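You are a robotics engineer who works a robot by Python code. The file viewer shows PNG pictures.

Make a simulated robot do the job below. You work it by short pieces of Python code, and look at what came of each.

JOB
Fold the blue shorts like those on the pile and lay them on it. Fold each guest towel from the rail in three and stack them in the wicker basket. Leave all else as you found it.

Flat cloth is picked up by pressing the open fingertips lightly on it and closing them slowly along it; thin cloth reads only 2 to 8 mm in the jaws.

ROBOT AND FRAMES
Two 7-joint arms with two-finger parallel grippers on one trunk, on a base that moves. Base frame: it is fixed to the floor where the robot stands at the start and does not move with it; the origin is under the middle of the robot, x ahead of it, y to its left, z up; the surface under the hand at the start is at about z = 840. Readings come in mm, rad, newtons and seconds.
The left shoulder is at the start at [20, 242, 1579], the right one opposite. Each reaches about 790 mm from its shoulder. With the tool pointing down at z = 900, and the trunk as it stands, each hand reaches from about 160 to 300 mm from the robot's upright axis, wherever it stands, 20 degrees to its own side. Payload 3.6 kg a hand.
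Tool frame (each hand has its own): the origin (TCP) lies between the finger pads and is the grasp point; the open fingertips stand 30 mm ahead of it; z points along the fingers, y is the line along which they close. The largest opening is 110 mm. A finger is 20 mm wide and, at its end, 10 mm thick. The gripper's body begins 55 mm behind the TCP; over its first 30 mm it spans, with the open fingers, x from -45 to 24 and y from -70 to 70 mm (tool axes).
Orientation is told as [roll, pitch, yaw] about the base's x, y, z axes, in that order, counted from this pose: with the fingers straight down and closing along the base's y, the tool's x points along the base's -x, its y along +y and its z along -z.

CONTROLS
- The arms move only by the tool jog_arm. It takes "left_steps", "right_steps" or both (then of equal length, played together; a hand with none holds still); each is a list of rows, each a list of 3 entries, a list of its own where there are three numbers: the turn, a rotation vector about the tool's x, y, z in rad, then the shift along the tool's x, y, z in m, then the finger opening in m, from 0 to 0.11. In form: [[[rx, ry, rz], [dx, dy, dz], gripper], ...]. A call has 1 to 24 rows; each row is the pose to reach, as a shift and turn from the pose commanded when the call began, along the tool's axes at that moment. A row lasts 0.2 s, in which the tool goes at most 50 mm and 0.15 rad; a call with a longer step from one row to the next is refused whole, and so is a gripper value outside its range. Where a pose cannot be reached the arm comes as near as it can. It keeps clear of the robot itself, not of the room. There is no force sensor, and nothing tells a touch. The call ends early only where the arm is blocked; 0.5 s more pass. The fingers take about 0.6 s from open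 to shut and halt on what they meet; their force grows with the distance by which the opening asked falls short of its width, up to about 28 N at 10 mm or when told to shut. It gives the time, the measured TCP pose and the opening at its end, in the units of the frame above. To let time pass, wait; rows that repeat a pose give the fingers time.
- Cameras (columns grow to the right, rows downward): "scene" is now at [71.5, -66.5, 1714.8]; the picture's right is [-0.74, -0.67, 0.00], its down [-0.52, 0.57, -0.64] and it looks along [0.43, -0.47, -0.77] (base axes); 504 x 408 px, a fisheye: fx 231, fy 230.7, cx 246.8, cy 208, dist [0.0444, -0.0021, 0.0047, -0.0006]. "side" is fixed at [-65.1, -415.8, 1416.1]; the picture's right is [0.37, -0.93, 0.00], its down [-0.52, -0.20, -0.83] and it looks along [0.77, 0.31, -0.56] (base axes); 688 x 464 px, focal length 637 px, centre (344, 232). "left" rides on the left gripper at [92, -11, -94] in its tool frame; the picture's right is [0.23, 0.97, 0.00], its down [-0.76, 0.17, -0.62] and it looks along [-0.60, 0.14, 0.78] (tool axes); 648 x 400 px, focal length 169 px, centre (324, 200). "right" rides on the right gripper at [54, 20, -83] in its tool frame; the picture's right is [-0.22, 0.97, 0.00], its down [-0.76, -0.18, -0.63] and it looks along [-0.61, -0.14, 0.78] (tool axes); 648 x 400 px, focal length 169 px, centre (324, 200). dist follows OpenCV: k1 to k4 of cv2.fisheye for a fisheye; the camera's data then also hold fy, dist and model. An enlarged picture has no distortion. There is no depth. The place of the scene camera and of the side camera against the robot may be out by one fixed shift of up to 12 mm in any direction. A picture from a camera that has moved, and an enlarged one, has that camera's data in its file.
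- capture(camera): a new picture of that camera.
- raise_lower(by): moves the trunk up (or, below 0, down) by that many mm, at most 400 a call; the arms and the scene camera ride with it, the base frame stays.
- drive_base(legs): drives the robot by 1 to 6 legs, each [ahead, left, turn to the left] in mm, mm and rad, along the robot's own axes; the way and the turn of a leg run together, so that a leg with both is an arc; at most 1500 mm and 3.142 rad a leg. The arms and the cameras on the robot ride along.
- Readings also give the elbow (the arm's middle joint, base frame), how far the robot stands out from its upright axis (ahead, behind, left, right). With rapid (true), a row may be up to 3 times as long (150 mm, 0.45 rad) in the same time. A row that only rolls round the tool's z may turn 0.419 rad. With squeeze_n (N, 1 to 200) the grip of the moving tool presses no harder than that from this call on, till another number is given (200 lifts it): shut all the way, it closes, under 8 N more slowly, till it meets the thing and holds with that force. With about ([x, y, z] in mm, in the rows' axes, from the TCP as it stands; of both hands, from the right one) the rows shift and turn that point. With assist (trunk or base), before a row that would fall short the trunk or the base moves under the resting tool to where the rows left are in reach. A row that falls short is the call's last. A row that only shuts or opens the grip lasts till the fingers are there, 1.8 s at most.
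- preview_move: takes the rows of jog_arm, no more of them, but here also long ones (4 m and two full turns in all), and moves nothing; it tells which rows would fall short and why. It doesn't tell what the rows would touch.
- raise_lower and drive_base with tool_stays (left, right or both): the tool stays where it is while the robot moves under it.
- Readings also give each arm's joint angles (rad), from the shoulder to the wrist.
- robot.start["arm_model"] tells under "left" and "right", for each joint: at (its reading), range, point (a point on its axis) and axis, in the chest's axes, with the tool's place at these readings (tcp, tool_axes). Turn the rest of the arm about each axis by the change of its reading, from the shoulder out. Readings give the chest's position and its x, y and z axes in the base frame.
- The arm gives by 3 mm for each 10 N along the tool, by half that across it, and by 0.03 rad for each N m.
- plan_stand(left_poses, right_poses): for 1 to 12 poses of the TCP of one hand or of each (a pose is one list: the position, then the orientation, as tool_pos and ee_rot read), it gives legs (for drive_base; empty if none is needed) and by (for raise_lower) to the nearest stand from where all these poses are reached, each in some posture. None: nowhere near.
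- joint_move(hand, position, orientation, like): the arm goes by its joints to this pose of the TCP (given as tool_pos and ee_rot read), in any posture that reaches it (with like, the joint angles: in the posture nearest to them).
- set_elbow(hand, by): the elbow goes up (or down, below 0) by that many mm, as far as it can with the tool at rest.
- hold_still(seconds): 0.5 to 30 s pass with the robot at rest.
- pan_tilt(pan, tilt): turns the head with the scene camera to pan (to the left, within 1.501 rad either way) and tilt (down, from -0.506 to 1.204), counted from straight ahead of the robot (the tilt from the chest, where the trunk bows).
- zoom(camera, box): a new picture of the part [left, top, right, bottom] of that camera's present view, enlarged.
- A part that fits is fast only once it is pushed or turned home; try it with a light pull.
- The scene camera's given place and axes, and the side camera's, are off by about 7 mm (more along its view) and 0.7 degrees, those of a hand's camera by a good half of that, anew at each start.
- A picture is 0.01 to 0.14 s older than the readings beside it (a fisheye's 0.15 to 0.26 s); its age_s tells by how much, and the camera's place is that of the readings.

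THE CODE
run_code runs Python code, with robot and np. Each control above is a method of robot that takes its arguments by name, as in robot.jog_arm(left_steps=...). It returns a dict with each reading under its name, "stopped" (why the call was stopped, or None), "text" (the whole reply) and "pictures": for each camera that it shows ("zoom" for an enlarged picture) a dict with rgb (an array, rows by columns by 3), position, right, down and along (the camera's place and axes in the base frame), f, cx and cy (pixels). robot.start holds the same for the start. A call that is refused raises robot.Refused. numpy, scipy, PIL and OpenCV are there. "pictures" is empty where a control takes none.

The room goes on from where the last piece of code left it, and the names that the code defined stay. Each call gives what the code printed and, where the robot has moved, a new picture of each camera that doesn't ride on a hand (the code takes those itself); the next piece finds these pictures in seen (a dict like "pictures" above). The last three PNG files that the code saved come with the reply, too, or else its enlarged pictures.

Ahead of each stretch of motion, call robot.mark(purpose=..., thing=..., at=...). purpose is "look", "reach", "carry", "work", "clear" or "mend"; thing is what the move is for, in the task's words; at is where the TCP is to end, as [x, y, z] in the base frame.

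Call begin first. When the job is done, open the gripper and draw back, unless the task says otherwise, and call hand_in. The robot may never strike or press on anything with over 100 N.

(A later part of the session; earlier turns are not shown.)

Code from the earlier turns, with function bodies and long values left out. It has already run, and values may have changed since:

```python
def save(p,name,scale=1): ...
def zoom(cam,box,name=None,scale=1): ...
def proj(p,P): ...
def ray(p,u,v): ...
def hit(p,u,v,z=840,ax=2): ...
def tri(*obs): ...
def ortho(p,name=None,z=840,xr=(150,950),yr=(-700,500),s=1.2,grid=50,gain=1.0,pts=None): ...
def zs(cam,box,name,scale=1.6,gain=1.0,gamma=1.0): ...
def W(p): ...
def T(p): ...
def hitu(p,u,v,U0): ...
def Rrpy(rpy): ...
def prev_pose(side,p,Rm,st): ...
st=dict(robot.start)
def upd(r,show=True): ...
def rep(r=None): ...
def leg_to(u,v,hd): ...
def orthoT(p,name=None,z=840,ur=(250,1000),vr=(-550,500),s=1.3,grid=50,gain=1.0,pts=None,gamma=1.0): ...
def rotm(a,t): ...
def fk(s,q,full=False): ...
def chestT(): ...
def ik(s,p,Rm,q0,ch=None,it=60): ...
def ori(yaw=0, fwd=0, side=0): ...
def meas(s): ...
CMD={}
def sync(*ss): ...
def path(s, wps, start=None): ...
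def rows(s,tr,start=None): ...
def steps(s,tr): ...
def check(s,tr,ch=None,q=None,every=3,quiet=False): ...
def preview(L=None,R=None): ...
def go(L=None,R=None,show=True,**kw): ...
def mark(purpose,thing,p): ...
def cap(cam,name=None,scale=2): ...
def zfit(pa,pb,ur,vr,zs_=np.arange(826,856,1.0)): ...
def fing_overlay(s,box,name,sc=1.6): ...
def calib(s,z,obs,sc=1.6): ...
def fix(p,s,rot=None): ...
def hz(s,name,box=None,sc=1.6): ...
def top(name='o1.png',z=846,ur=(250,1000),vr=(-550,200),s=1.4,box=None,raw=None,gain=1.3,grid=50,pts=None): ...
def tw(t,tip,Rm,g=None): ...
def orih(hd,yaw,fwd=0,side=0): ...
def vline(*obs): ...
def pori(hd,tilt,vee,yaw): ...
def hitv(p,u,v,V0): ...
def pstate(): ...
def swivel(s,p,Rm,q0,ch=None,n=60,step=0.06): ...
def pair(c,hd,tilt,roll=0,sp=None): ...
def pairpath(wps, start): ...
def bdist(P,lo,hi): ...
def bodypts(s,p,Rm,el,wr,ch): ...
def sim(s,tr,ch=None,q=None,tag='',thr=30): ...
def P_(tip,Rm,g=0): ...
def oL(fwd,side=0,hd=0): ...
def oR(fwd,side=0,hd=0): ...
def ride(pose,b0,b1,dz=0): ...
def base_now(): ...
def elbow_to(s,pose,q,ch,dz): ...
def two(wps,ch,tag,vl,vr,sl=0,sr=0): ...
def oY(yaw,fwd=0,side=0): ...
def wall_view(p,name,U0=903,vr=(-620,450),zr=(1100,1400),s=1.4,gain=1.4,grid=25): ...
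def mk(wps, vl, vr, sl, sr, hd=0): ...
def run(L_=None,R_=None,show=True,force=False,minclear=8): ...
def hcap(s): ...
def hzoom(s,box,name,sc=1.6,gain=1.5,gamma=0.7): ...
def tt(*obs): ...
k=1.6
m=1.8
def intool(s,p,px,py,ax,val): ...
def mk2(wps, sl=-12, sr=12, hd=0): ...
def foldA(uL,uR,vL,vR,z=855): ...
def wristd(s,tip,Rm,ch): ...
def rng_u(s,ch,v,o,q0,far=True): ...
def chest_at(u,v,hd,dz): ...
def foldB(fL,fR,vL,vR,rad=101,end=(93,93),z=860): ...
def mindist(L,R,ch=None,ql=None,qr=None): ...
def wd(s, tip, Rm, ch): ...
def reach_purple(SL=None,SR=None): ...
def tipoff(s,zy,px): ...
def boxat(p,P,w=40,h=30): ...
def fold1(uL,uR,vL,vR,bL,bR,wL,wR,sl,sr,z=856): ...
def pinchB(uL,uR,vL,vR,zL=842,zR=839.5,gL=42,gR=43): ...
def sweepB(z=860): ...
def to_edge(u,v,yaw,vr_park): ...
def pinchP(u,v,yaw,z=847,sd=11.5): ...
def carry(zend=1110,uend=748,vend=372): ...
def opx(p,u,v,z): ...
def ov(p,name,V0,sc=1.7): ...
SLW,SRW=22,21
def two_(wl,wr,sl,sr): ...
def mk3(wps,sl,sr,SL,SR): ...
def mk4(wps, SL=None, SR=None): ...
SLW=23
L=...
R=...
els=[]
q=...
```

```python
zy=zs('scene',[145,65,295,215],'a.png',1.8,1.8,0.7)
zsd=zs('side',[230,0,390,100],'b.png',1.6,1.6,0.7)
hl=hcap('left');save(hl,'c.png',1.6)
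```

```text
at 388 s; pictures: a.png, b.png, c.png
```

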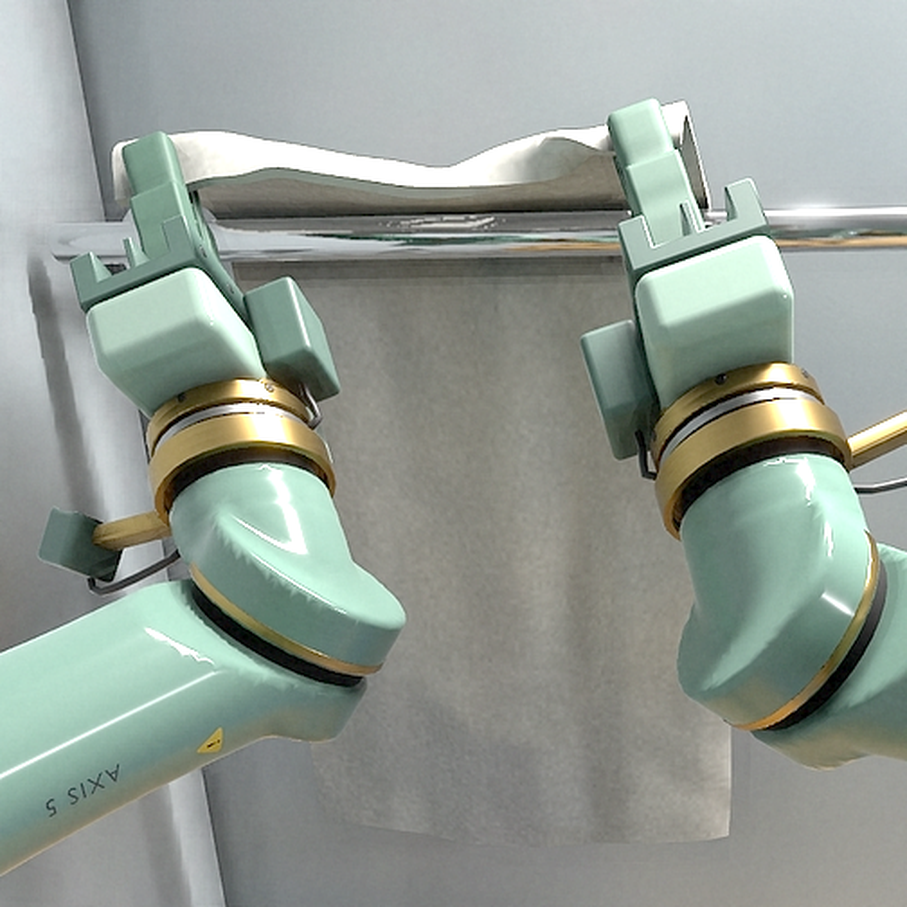

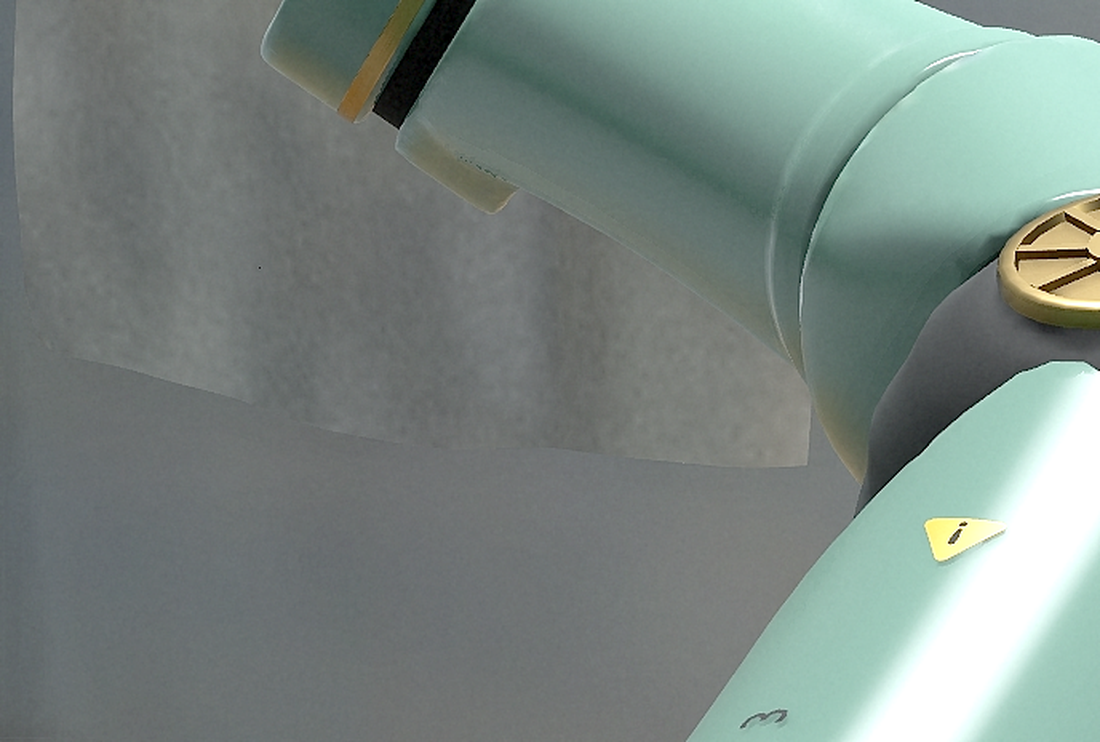

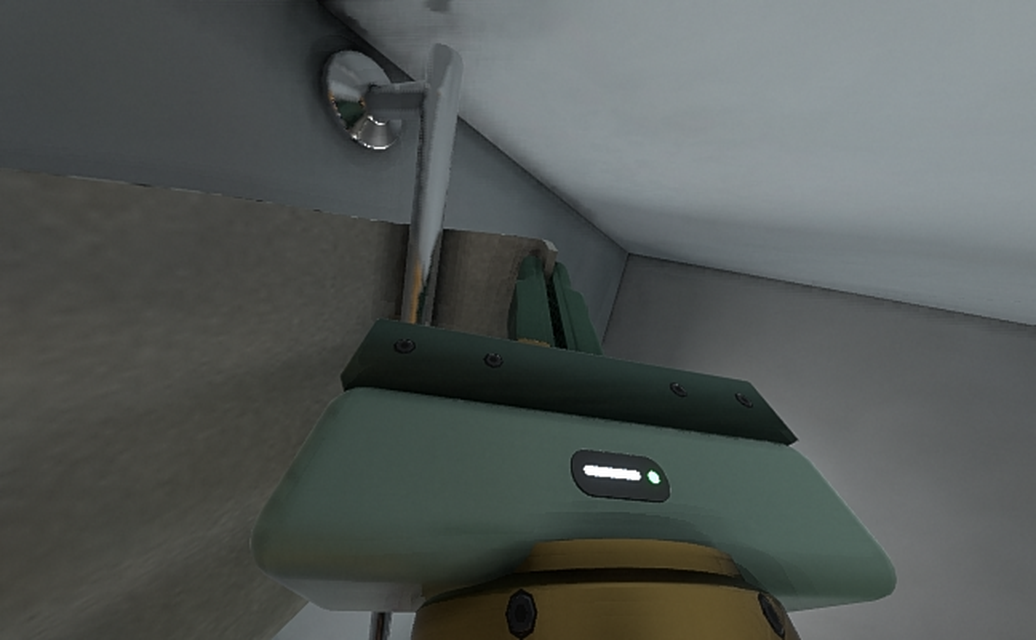

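```python
mark('carry','white guest towel',[852,125,1341])
r=upd(robot.drive_base(legs=[leg_to(90,-76,2)]));sync()
for s in ('left','right'): CMD[s][2]=0
cap('scene','a.png',2)
```

```text
t 390.1 base [ 85.5 -72.5] 1.7 chest [ 160.8  -72.5 1127.3] pitch 11.9 out [790.0, 310.0, 340.0, 340.0]
  left [ 842.9  128.9 1341.9] z [0.57 0.31 0.76] y [-0.82  0.12  0.56] open 3.1 elbow [ 482.7  206.2 1150. ] q [ 1.85  0.18 -1.41  0.8  -0.58 -1.34  1.16]
  right [ 812.9  -75.7 1341. ] z [0.61 0.27 0.74] y [ 0.79 -0.11 -0.6 ] open 4.2 elbow [ 494.3 -332.4 1182.9] q [ 1.98  0.19 -1.68  1.06 -0.69 -1.05  0.79]
at 390 s; pictures: scene, side, a.png
```

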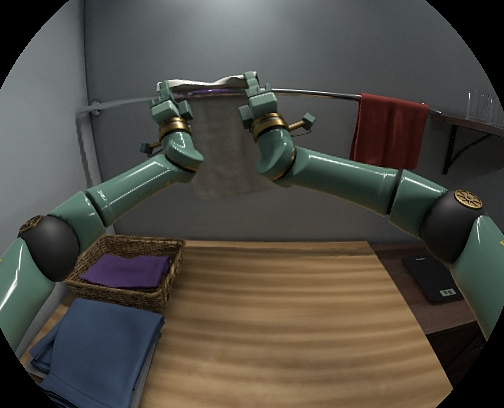

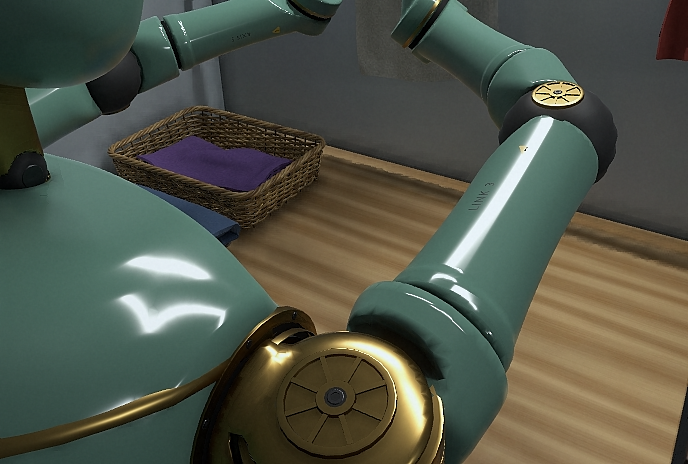

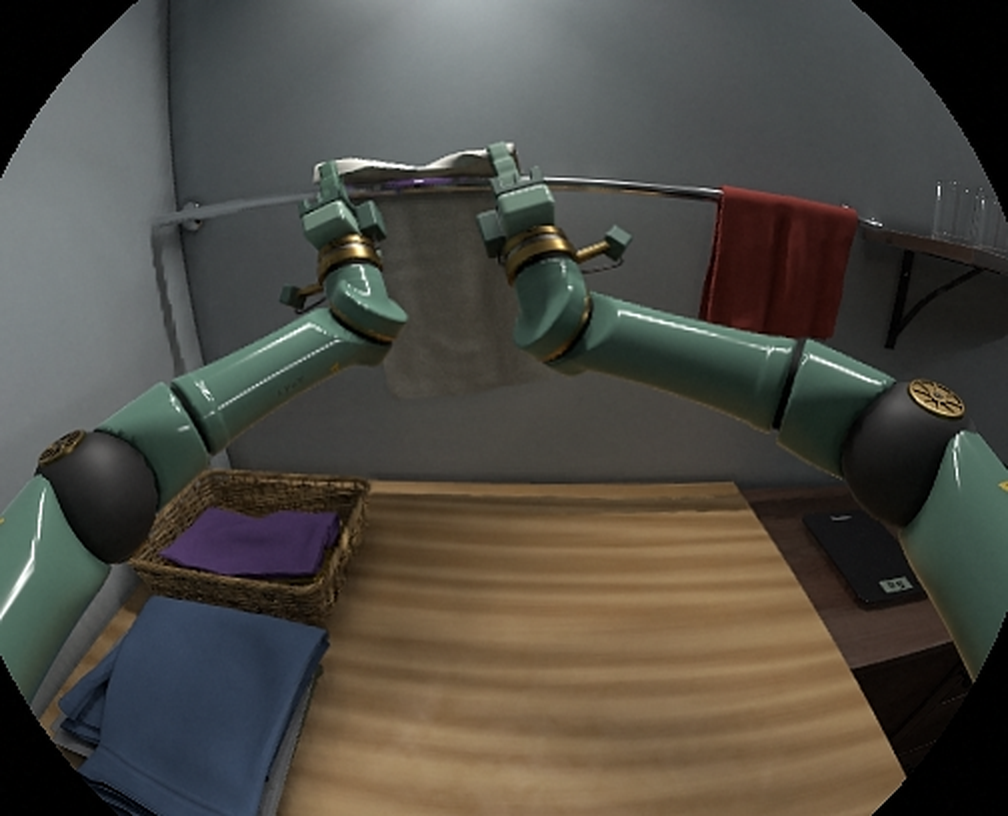

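```python
for s in ('left','right'): print((CMD[s][0]+30*CMD[s][1][:,2]).round(1))
vL,vR=38,-172
L,R=mk4([(9,748,122,0,0,0,0,0,0,0)[:2]+(1366,108,122,-87,20,20,-5,-20),(20,595,1342,70,100,-110,13,18,0,-5)])
ql=sim('left',L,thr=45);qr=sim('right',R,thr=45);print(mindist(L,R),steps('left',L),steps('right',R))
L4,R4=mk4([(11,750,1292,70,vL,vR,11,17,0,-3)],list(L[-1]),list(R[-1]))
q5=sim('left',L4,None,ql,thr=45);q6=sim('right',R4,None,qr,thr=45)
L5,R5=mk4([(w[0],w[1]-12,w[2],w[3],vL,vR,11,17,0,-3) for w in [(4,762,1252,66),(7,720,1231,60),(10,660,1192,50),(15,562,1088,28),(21,472,978,2),(26,540,926,-11),(31,588,856,-25)]],list(L4[-1]),list(R4[-1]))
q7=sim('left',L5,None,q5,thr=45);q8=sim('right',R5,None,q6,thr=45);print(mindist(L5,R5,None,q5,q6))
```

```text
[ 859.9  138.2 1364.8]
[ 831.1  -67.5 1363.3]
   l err 0 lim 0.2 (6, 18) elb end [ 398.  311. 1289.] vmax 311.0 q [ 2.36  0.53 -1.16  1.95  2.12 -2.66  0.76] {}
   r err 0 lim 0.49 (1, 20) elb end [ 400. -448. 1310.] vmax -343.0 q [ 2.48  0.56 -1.29  1.97  1.77 -1.75  0.29] {}
(50, 1, 'fore', 'box') (np.float64(16.8), np.float64(0.088)) (np.float64(15.3), np.float64(0.081))
   l err 0 lim 0.2 (6, 3) elb end [ 485.  179. 1150.] vmax 307.0 q [ 1.79  0.06 -0.72  1.5   1.02 -2.34 -0.02] {}
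   r err 0 lim 0.5 (1, 1) elb end [ 437. -468. 1231.] vmax -451.0 q [ 2.17  0.63 -1.3   1.69  1.43 -1.39 -0.18] {}
   l err 0 lim 0.07 (6, 8) elb end [ 474.  212. 1049.] vmax 278.0 q [ 1.52  0.2  -1.37  1.19  2.69 -2.72  0.55] {'bn': (41, 'cam', 31), 'br': (40, 'cam', 31)}
   r err 0 lim 0.13 (4, 20) elb end [ 468. -447. 1088.] vmax -447.0 q [ 1.66  0.57 -1.63  1.46  2.55 -1.76 -0.1 ] {}
(76, 20, 'box', 'box')
at 390 s; pictures: none, as the robot has not moved
```

```python
mark('carry','white guest towel',L[-1][0])
run(L,R)
cap('scene','a.png',2)
```

```text
l err 0 lim 0.2 (6, 18) elb end [ 398.  311. 1289.] vmax 311.0 q [ 2.36  0.53 -1.16  1.95  2.12 -2.66  0.76] {}
   r err 0 lim 0.49 (1, 20) elb end [ 400. -448. 1310.] vmax -343.0 q [ 2.48  0.56 -1.29  1.97  1.77 -1.75  0.29] {}
t 395.7 base [ 85.6 -72. ] 1.7 chest [ 161.   -71.3 1127.1] pitch 11.9 out [520.0, 310.0, 450.0, 450.0]
  left [ 567.1   93.6 1352.1] z [ 0.92  0.23 -0.33] y [0.34 0.01 0.94] open 3.0 elbow [ 394.9  313.3 1293.1] q [ 2.38  0.53 -1.18  1.95  2.11 -2.63  0.75]
  right [ 563.3 -117.2 1351.7] z [ 0.9   0.31 -0.32] y [-0.34  0.   -0.94] open 4.2 elbow [ 394.8 -447.2 1315. ] q [ 2.51  0.56 -1.32  1.97  1.77 -1.72  0.3 ]
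at 396 s; pictures: scene, side, a.png
```

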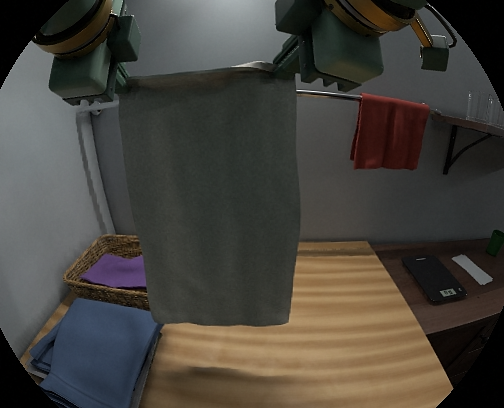

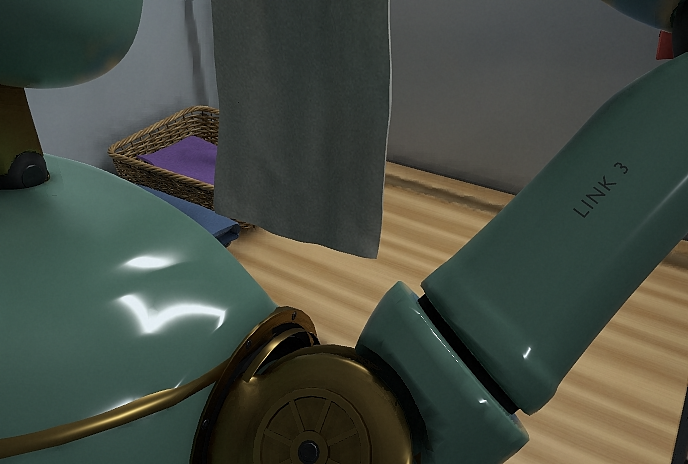

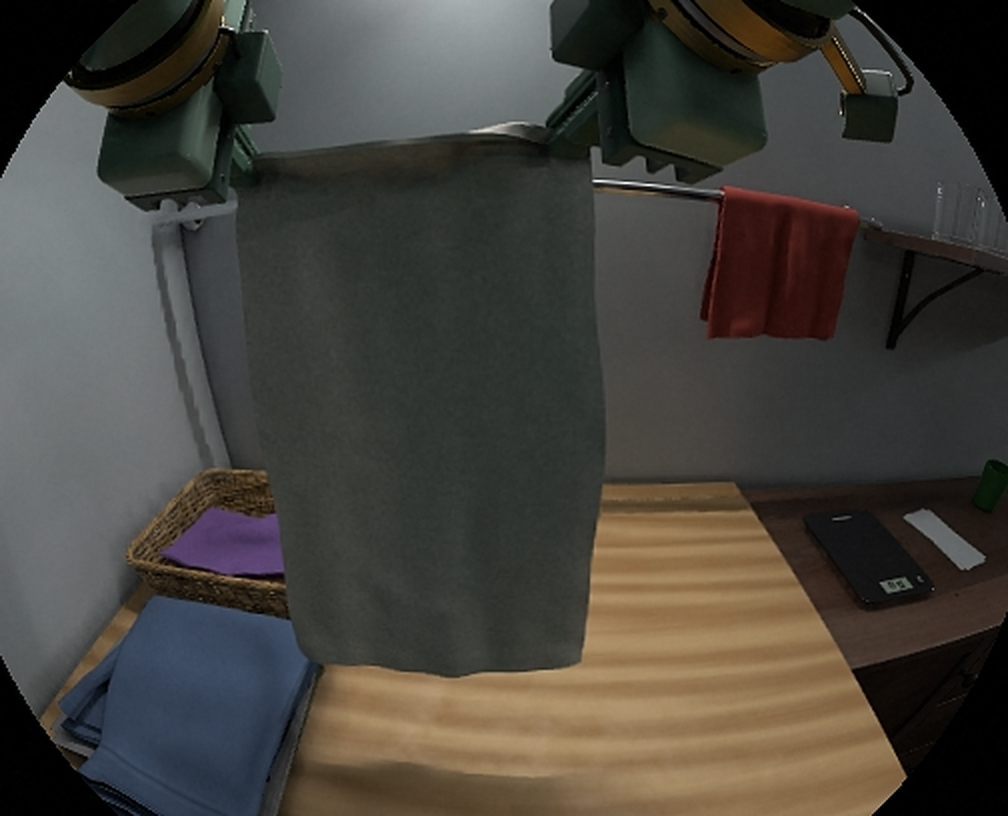

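```python
L4,R4=mk4([(11,750,1292,70,vL,vR,10,17,0,-3)])
mark('carry','white guest towel',L4[-1][0])
run(L4,R4)
import time;time.sleep(2.5)
zy=zs('scene',[130,90,340,300],'a.png',1.8,1.6,0.75)
zsd=zs('side',[300,100,560,275],'b.png',1.6,1.4,0.8)
```

```text
l err 0 lim 0.24 (6, 2) elb end [ 484.  185. 1152.] vmax 308.0 q [ 1.8   0.08 -0.73  1.51  1.04 -2.32 -0.02] {}
   r err 0 lim 0.48 (1, 1) elb end [ 433. -470. 1238.] vmax -452.0 q [ 2.2   0.65 -1.35  1.7   1.44 -1.35 -0.18] {}
t 398.7 base [ 85.7 -72. ] 1.7 chest [ 161.3  -71.3 1126.6] pitch 12.0 out [670.0, 310.0, 370.0, 470.0]
  left [ 722.3   33.4 1302.6] z [ 0.93  0.17 -0.34] y [0.34 0.   0.94] open 3.0 elbow [ 462.4  236.  1221.1] q [ 2.06  0.27 -1.14  1.51  1.32 -2.1   0.17]
  right [ 720.1 -179.3 1301.6] z [ 0.9   0.29 -0.32] y [-0.34  0.   -0.94] open 4.2 elbow [ 436.6 -467.8 1231.9] q [ 2.17  0.64 -1.3   1.7   1.42 -1.38 -0.17]
at 402 s; pictures: scene, side, a.png, b.png
```

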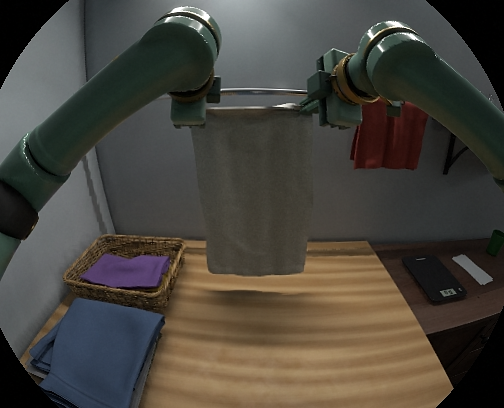

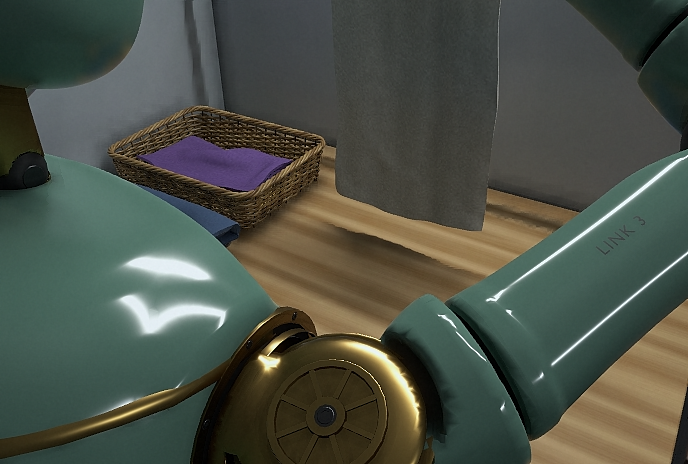

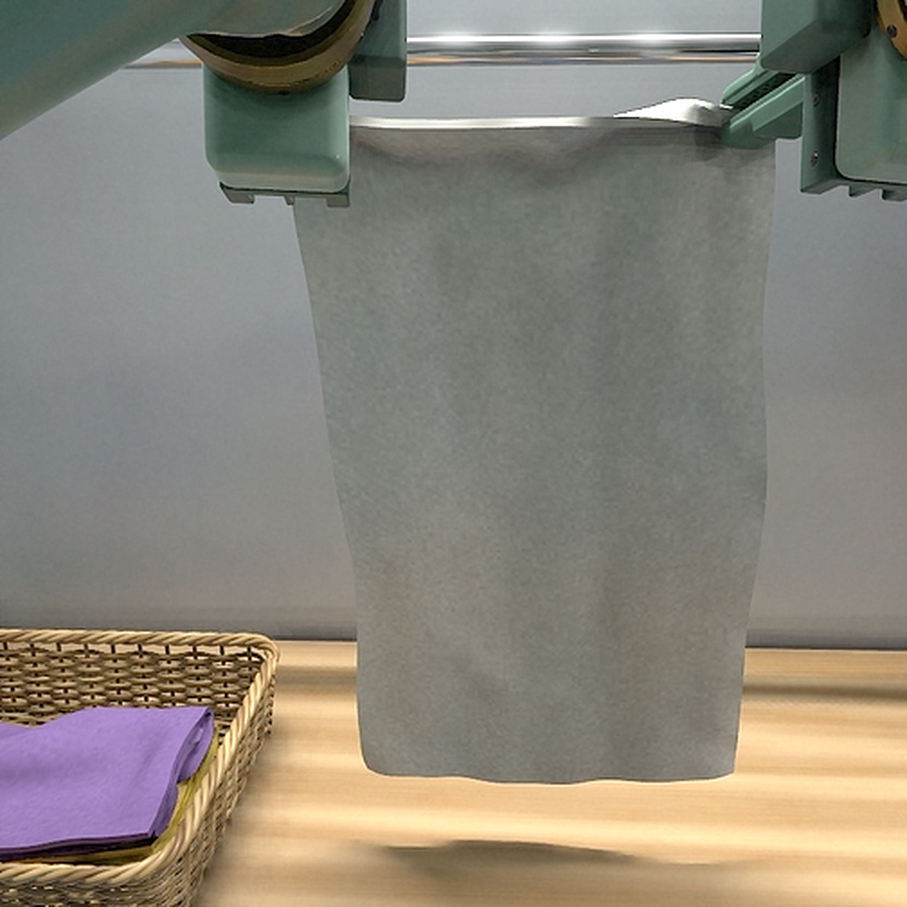

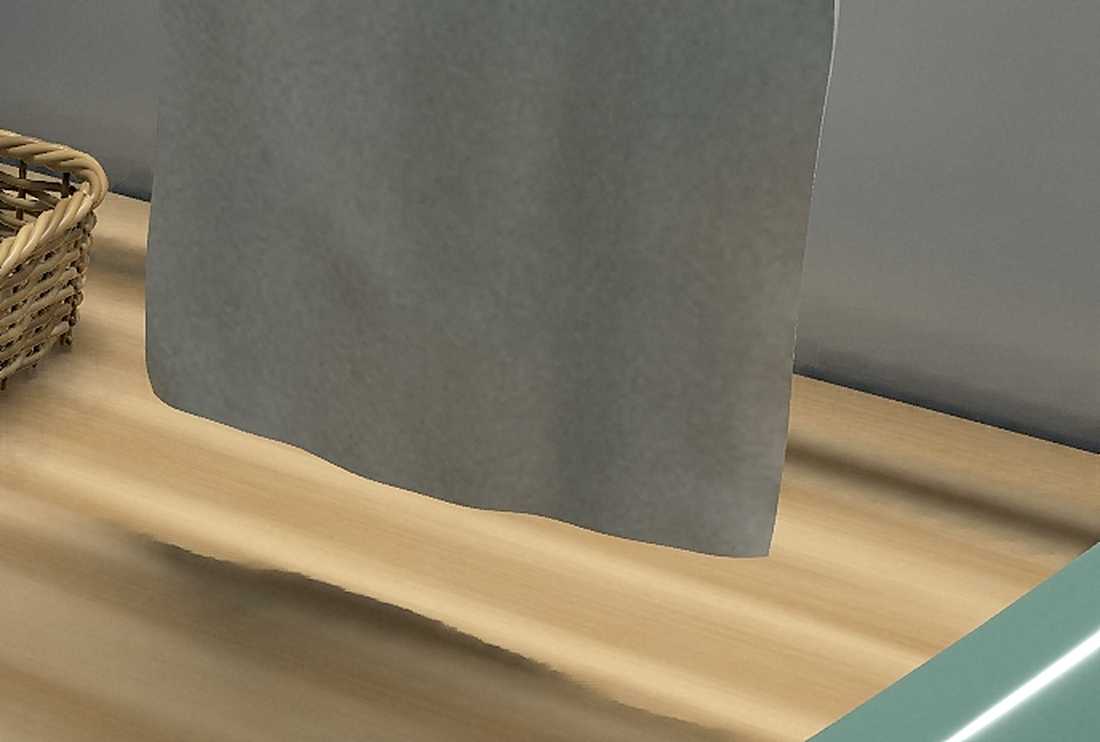

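```python
print(tt((zy,734/m,772/m),(zsd,768/k,556/k)),tt((zy,368/m,768/m),(zsd,160/k,400/k)),tt((zy,545/m,783/m),(zsd,470/k,507/k)))
for U0 in (755,765,775): print([hitu(zy,x/m,y/m,U0) for x,y in ((368,768),(545,783),(734,772))])
```

```text
(array([ 742.6, -200.2,  912.4]), [5.4, 5.4]) (array([754.4,  44. , 895.3]), [3.3, 3.3]) (array([768.9, -78.2, 876.3]), [6.6, 6.6])
[array([755. ,  45.9, 890.8]), array([755. , -75.7, 880.8]), array([ 755. , -203.3,  894.3])]
[array([765. ,  48.4, 881.7]), array([765. , -75.9, 871.5]), array([ 765. , -206.3,  885.3])]
[array([775. ,  50.9, 872.6]), array([775. , -76.1, 862.2]), array([ 775. , -209.3,  876.2])]
at 402 s; pictures: none, as the robot has not moved
```

```python
L5,R5=mk4([(w[0],w[1]-12,w[2]+2,w[3],vL,vR,10,17,0,-3) for w in [(4,762,1252,66),(7,720,1231,60),(10,660,1192,50),(15,562,1088,28),(21,472,976,2)]])
mark('carry','white guest towel',L5[-1][0])
run(L5,R5)
hl=hcap('left');hr=hcap('right')
orthoT(hl,'a.png',843,(420,850),(-260,120),2,50,1.3);orthoT(hr,'b.png',843,(420,850),(-260,120),2,50,1.3)
zy=top('c.png',843,(420,850),(-260,120),2)
```

```text
l err 0 lim 0.32 (5, 21) elb end [ 454.  289. 1194.] vmax 289.0 q [ 2.02  0.45 -1.56  2.16  2.54 -2.14  0.85] {}
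   r err 0 lim 0.14 (4, 21) elb end [ 412. -523. 1180.] vmax -469.0 q [ 2.04  0.86 -1.59  2.37  2.24 -1.52  0.41] {}
t 406.7 base [ 85.7 -72. ] 1.7 chest [ 161.1  -71.2 1126.8] pitch 11.9 out [450.0, 310.0, 410.0, 520.0]
  left [ 458.6   33.4 1008.4] z [ 0.03  0.17 -0.99] y [1.   0.   0.03] open 3.0 elbow [ 455.3  290.7 1185.8] q [ 1.99  0.45 -1.52  2.16  2.56 -2.18  0.88]
  right [ 456.1 -179.3 1006.9] z [ 0.03  0.29 -0.96] y [-1.   -0.   -0.03] open 4.2 elbow [ 414.2 -522.1 1178.2] q [ 2.02  0.86 -1.57  2.37  2.24 -1.53  0.42]
at 408 s; pictures: scene, side, a.png, b.png, c.png
```

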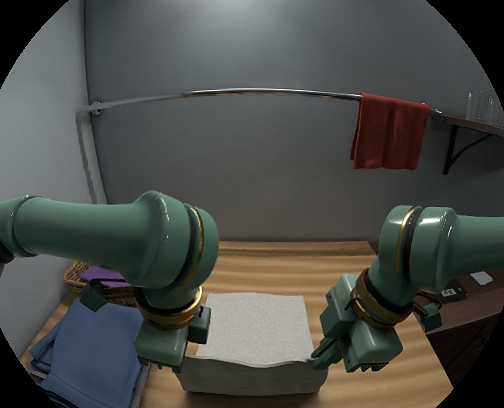

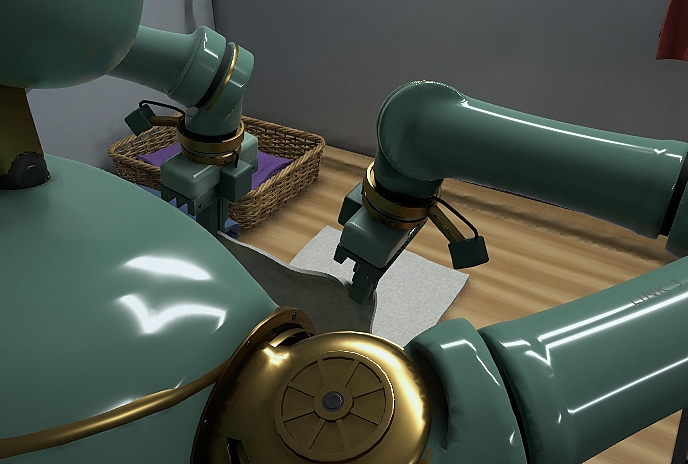

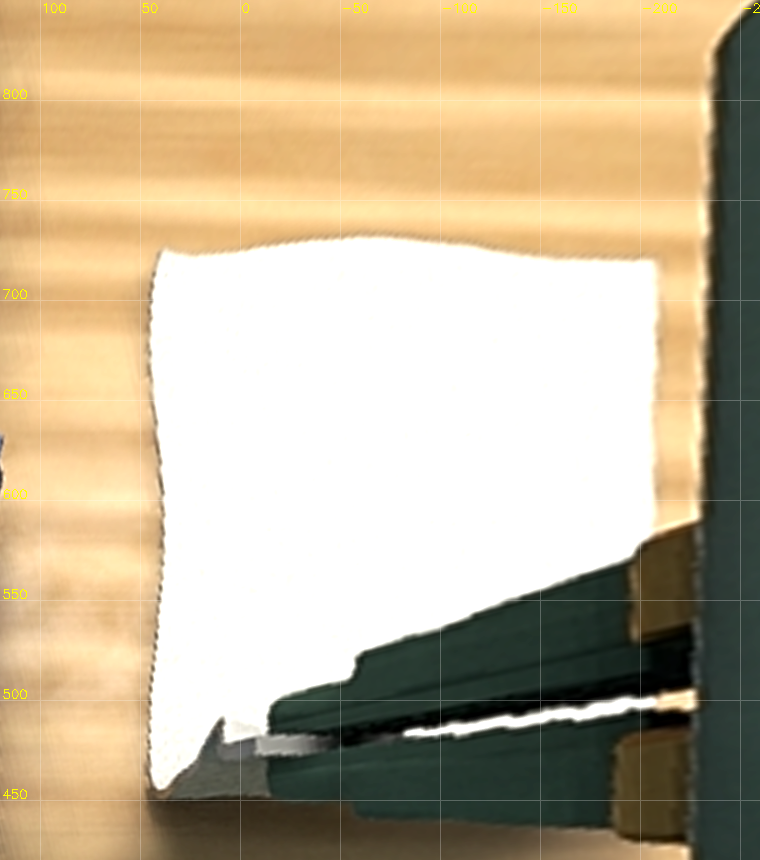

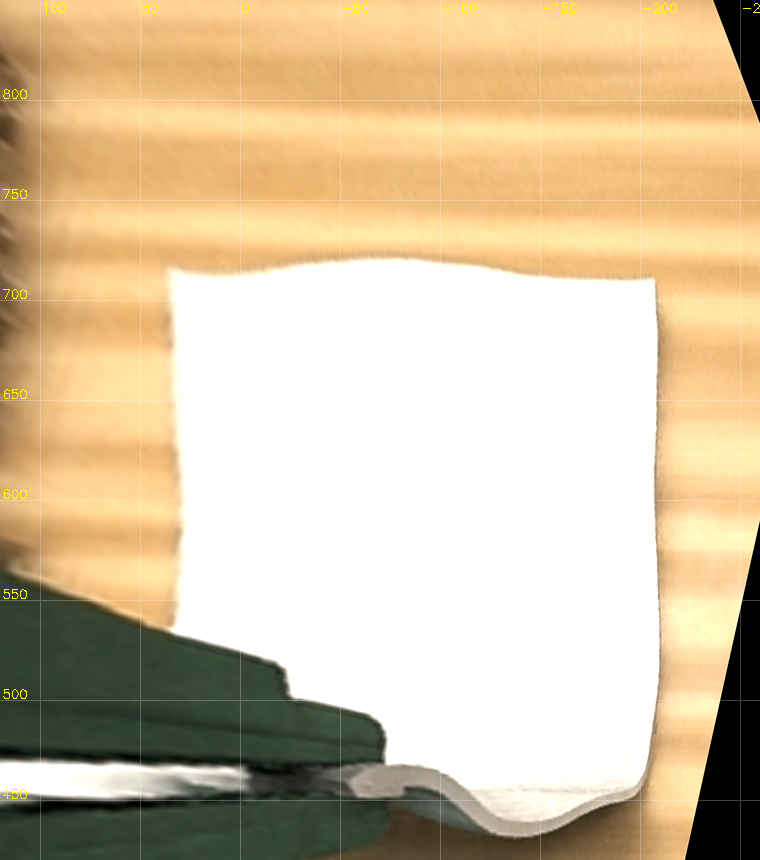

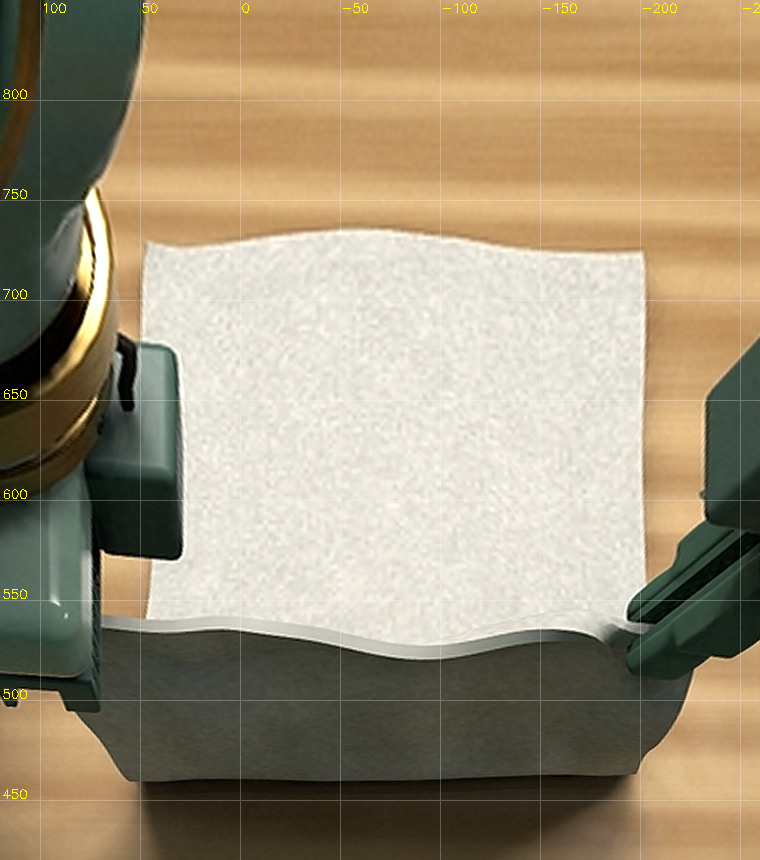

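```python
uBL,uBR=722,710.5
A,B=fold1(uBL-172,uBR-172,31,-185,uBL-15,uBR-16,27,-192,12,17)
q1=sim('left',A[0]+B[0],thr=40);q2=sim('right',A[1]+B[1],thr=40)
mark('work','white guest towel',A[0][-1][0])
run(*A,show=False)
hl=hcap('left');hr=hcap('right');save(hl,'a.png',1.6);save(hr,'b.png',1.6)
zy=top('c.png',845,(380,800),(-260,120),2)
```

```text
l err 0 lim 0.22 (5, 10) elb end [ 481.  198. 1075.] vmax 287.0 q [ 1.6   0.15 -1.34  0.94  2.01 -2.04 -0.16] {'br': (38, 'cam', 23)}
   r err 0 lim 0.18 (4, 1) elb end [ 492. -386. 1128.] vmax -386.0 q [ 1.82  0.36 -1.77  1.19  2.23 -1.72 -0.2 ] {}
   l err 0 lim 0.22 (5, 10) elb end [ 480.  223. 1091.] vmax 287.0 q [ 1.69  0.23 -1.67  1.33  2.64 -2.31  0.33] {}
   r err 0 lim 0.18 (4, 1) elb end [ 453. -476. 1091.] vmax -476.0 q [ 1.67  0.67 -1.65  1.65  2.51 -1.69 -0.06] {}
at 410 s; pictures: scene, side, a.png, b.png, c.png
```

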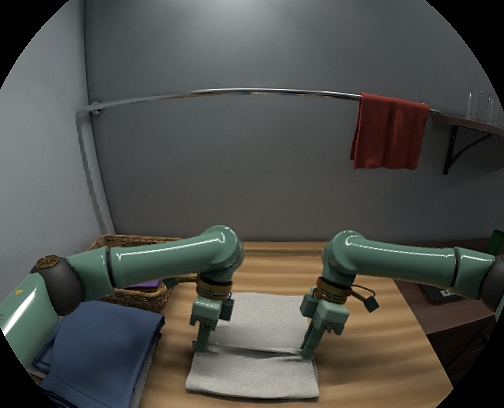

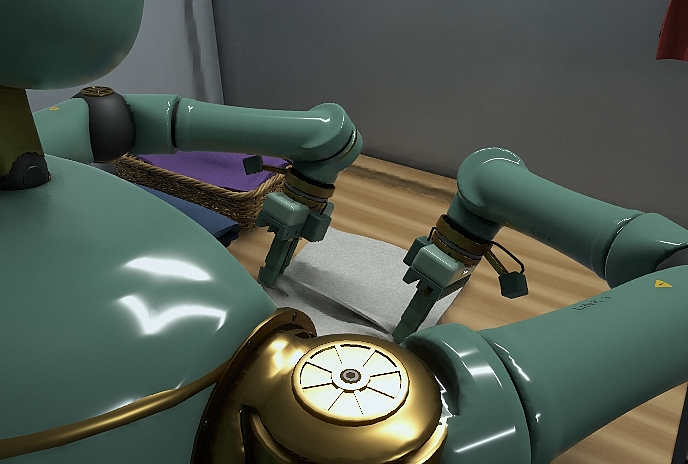

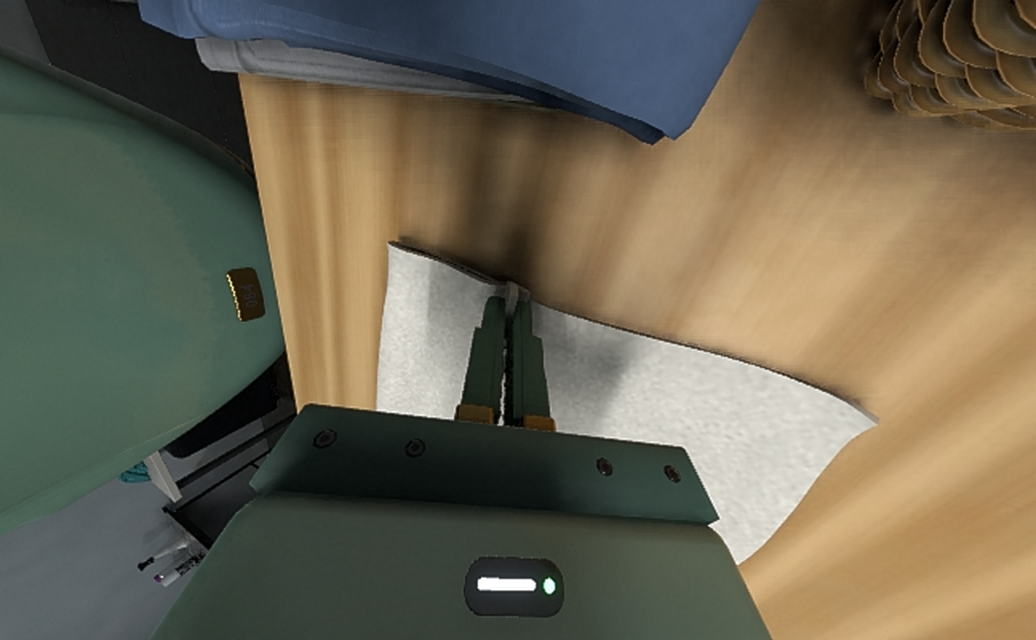

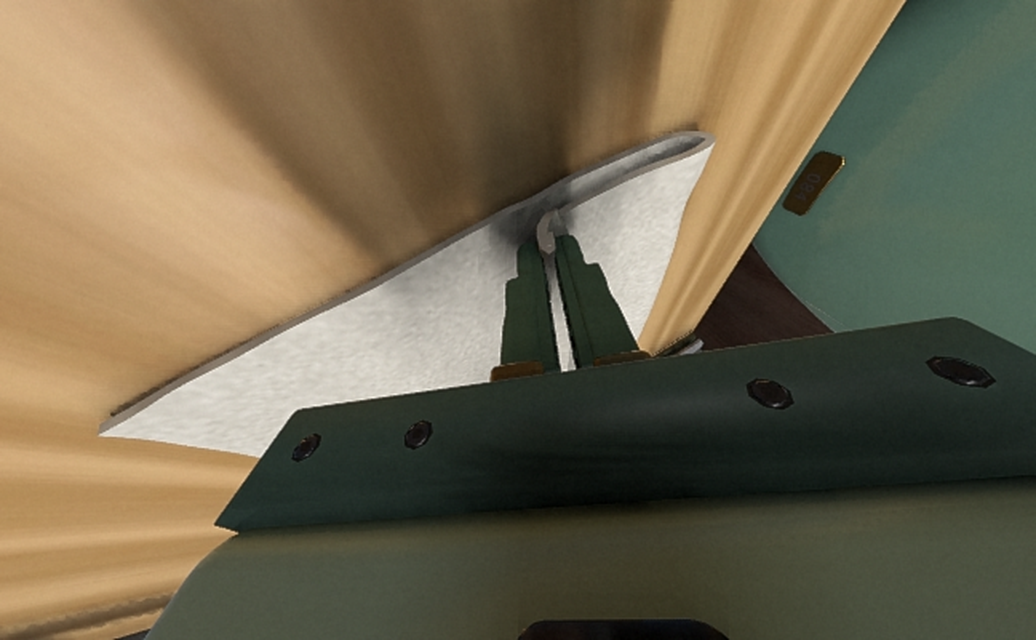

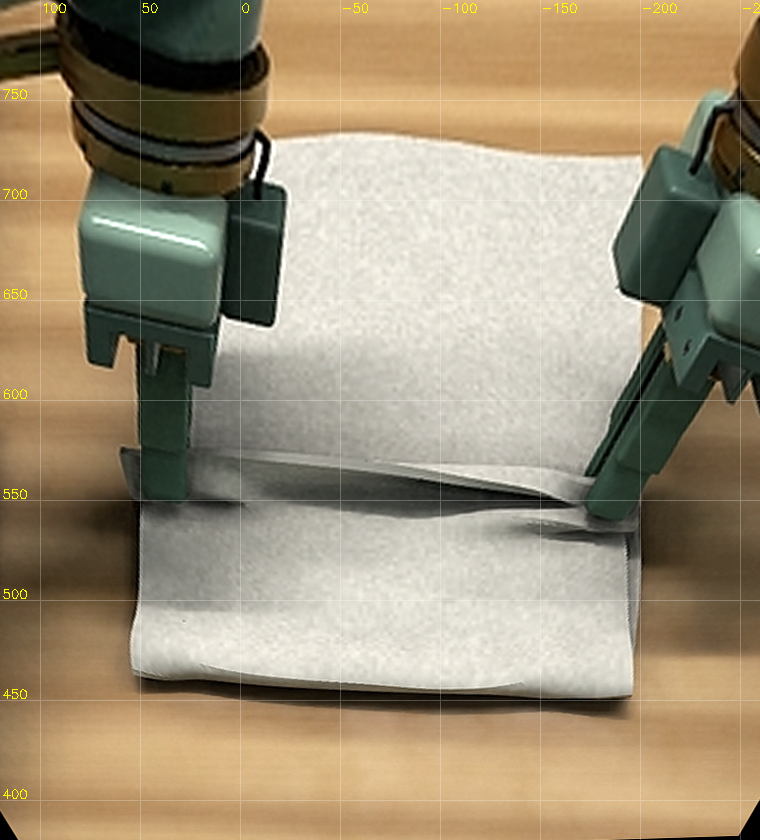

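```python
zl=hzoom('left',[235,130,385,230],'a.png',1.6,1.3,0.8);zr=hzoom('right',[300,70,460,180],'b.png',1.6,1.3,0.8)
zsd=zs('side',[250,260,430,380],'c.png',1.6,1.3,0.9)
```

```text
at 410 s; pictures: a.png, b.png, c.png
```

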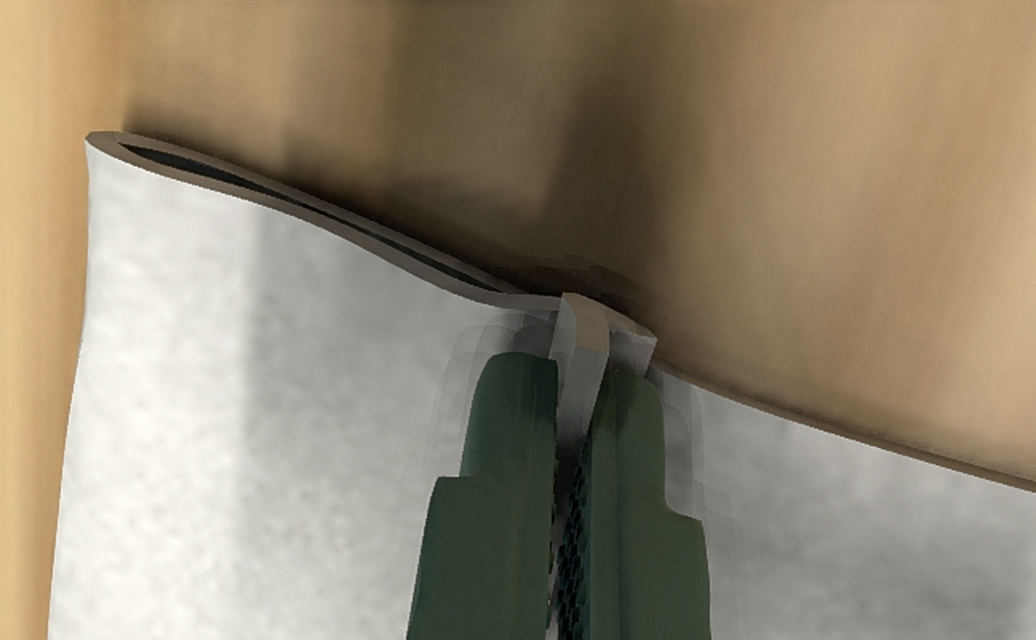

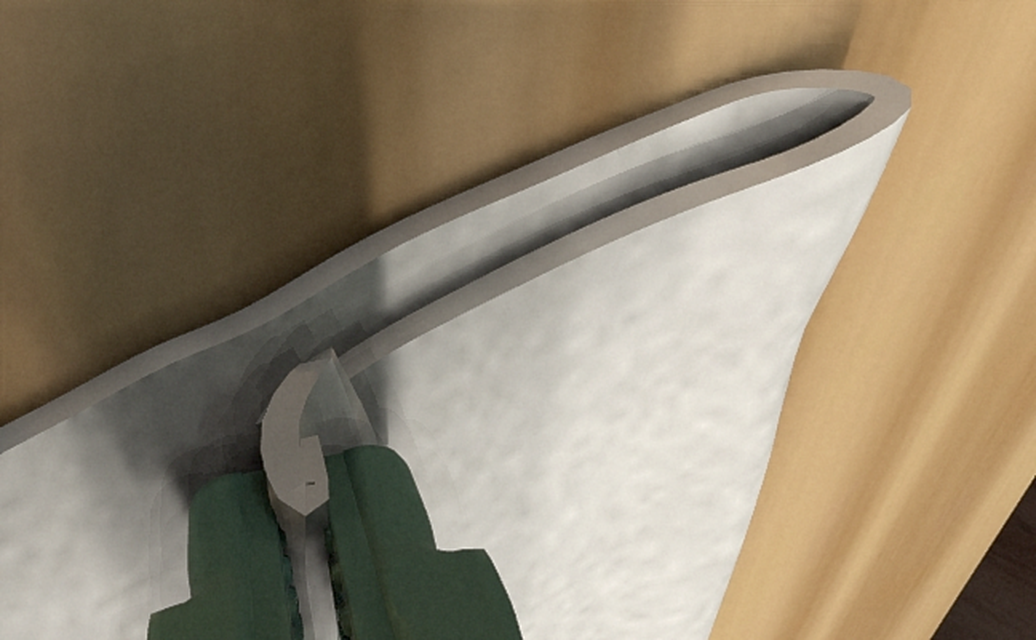

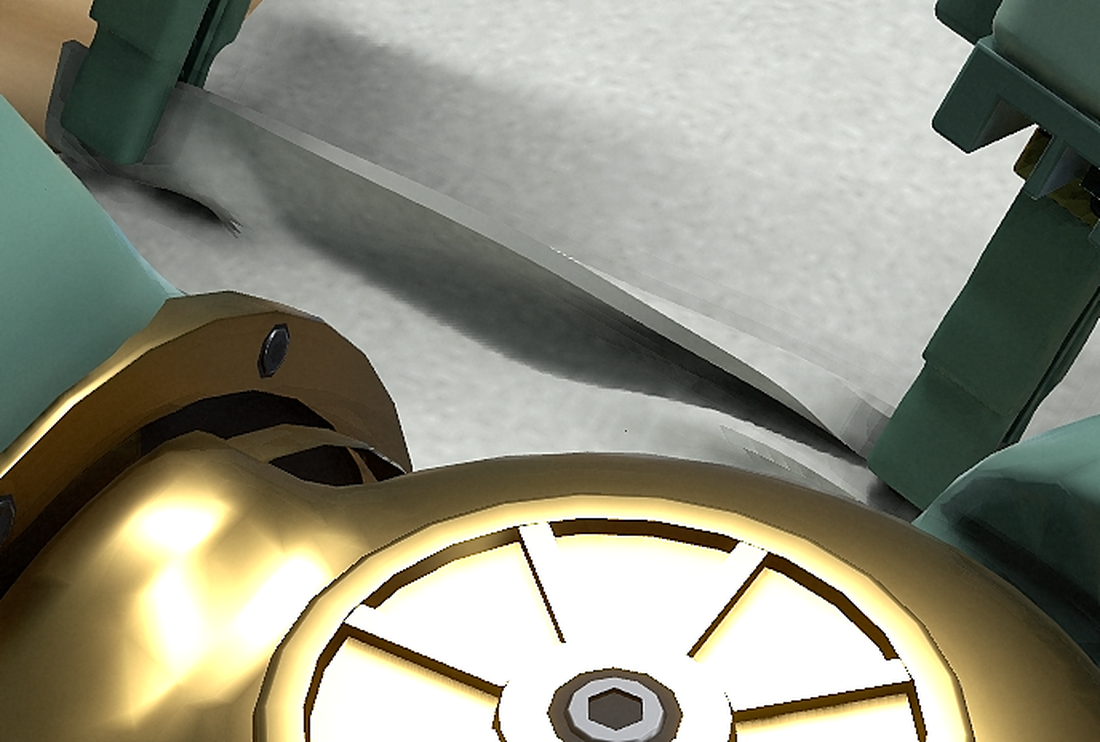

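```python
print(T(hit(zl,88/k,140/k,851)),T(hit(zr,910/k,100/k,851)))
print('B',T(hit(hl,878/k,421/k,846)),T(hit(hr,101/k,431/k,846)))
print('L edge',T(hit(zl,700/k,380/k,843)),'R edge bottom',T(hit(zr,150/k,355/k,843)),'top',T(hit(zr,420/k,325/k,848)), 'L top',T(hit(zl,440/k,285/k,848)),'L bot',T(hit(zl,440/k,258/k,843)))
```

```text
[457.5  44.5 851. ] [ 441.6 -195.4  851. ]
B [721.7  40.4 846. ] [ 705.2 -209.1  846. ]
L edge [564.8  38.1 843. ] R edge bottom [ 547.7 -209.1  843. ] top [ 515.7 -199.   848. ] L top [523.   40.2 848. ] L bot [519.7  42.6 843. ]
at 410 s; pictures: none, as the robot has not moved
```

```python
def both(wps,vL,vR,sl,sr,dR): return mk4([(w[0],w[1],w[2],w[3],vL,vR,sl,sr,0,dR) for w in wps])
L,R=both([(4,522,948,-18),(7,476,980,-12),(10,433,973,-8),(15,503,925,-16),(20,552,857,-25)],29,-188,11,17,-13)
sim('left',L);sim('right',R);print(mindist(L,R),steps('left',L))
mark('mend','white guest towel',L[-1][0])
run(L,R,show=False)
hl=hcap('left');hr=hcap('right')
zl=hzoom('left',[215,115,385,230],'a.png',1.6,1.3,0.8);zr=hzoom('right',[300,60,480,180],'b.png',1.6,1.3,0.8)
zy=top('c.png',848,(380,800),(-260,120),2)
```

```text
l err 0 lim 0.08 (5, 6) elb end [ 478.  224. 1072.] vmax 276.0 q [ 1.61  0.23 -1.54  1.32  2.64 -2.44  0.43] {}
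   r err 0 lim 0.12 (4, 10) elb end [ 452. -478. 1095.] vmax -478.0 q [ 1.68  0.68 -1.67  1.65  2.52 -1.68 -0.07] {}
(81, 1, 'box', 'box') (np.float64(29.1), np.float64(0.037))
   l err 0 lim 0.08 (5, 6) elb end [ 478.  224. 1072.] vmax 276.0 q [ 1.61  0.23 -1.54  1.32  2.64 -2.44  0.43] {}
   r err 0 lim 0.12 (4, 10) elb end [ 452. -478. 1095.] vmax -478.0 q [ 1.68  0.68 -1.67  1.65  2.52 -1.68 -0.07] {}
at 414 s; pictures: scene, side, a.png, b.png, c.png
```

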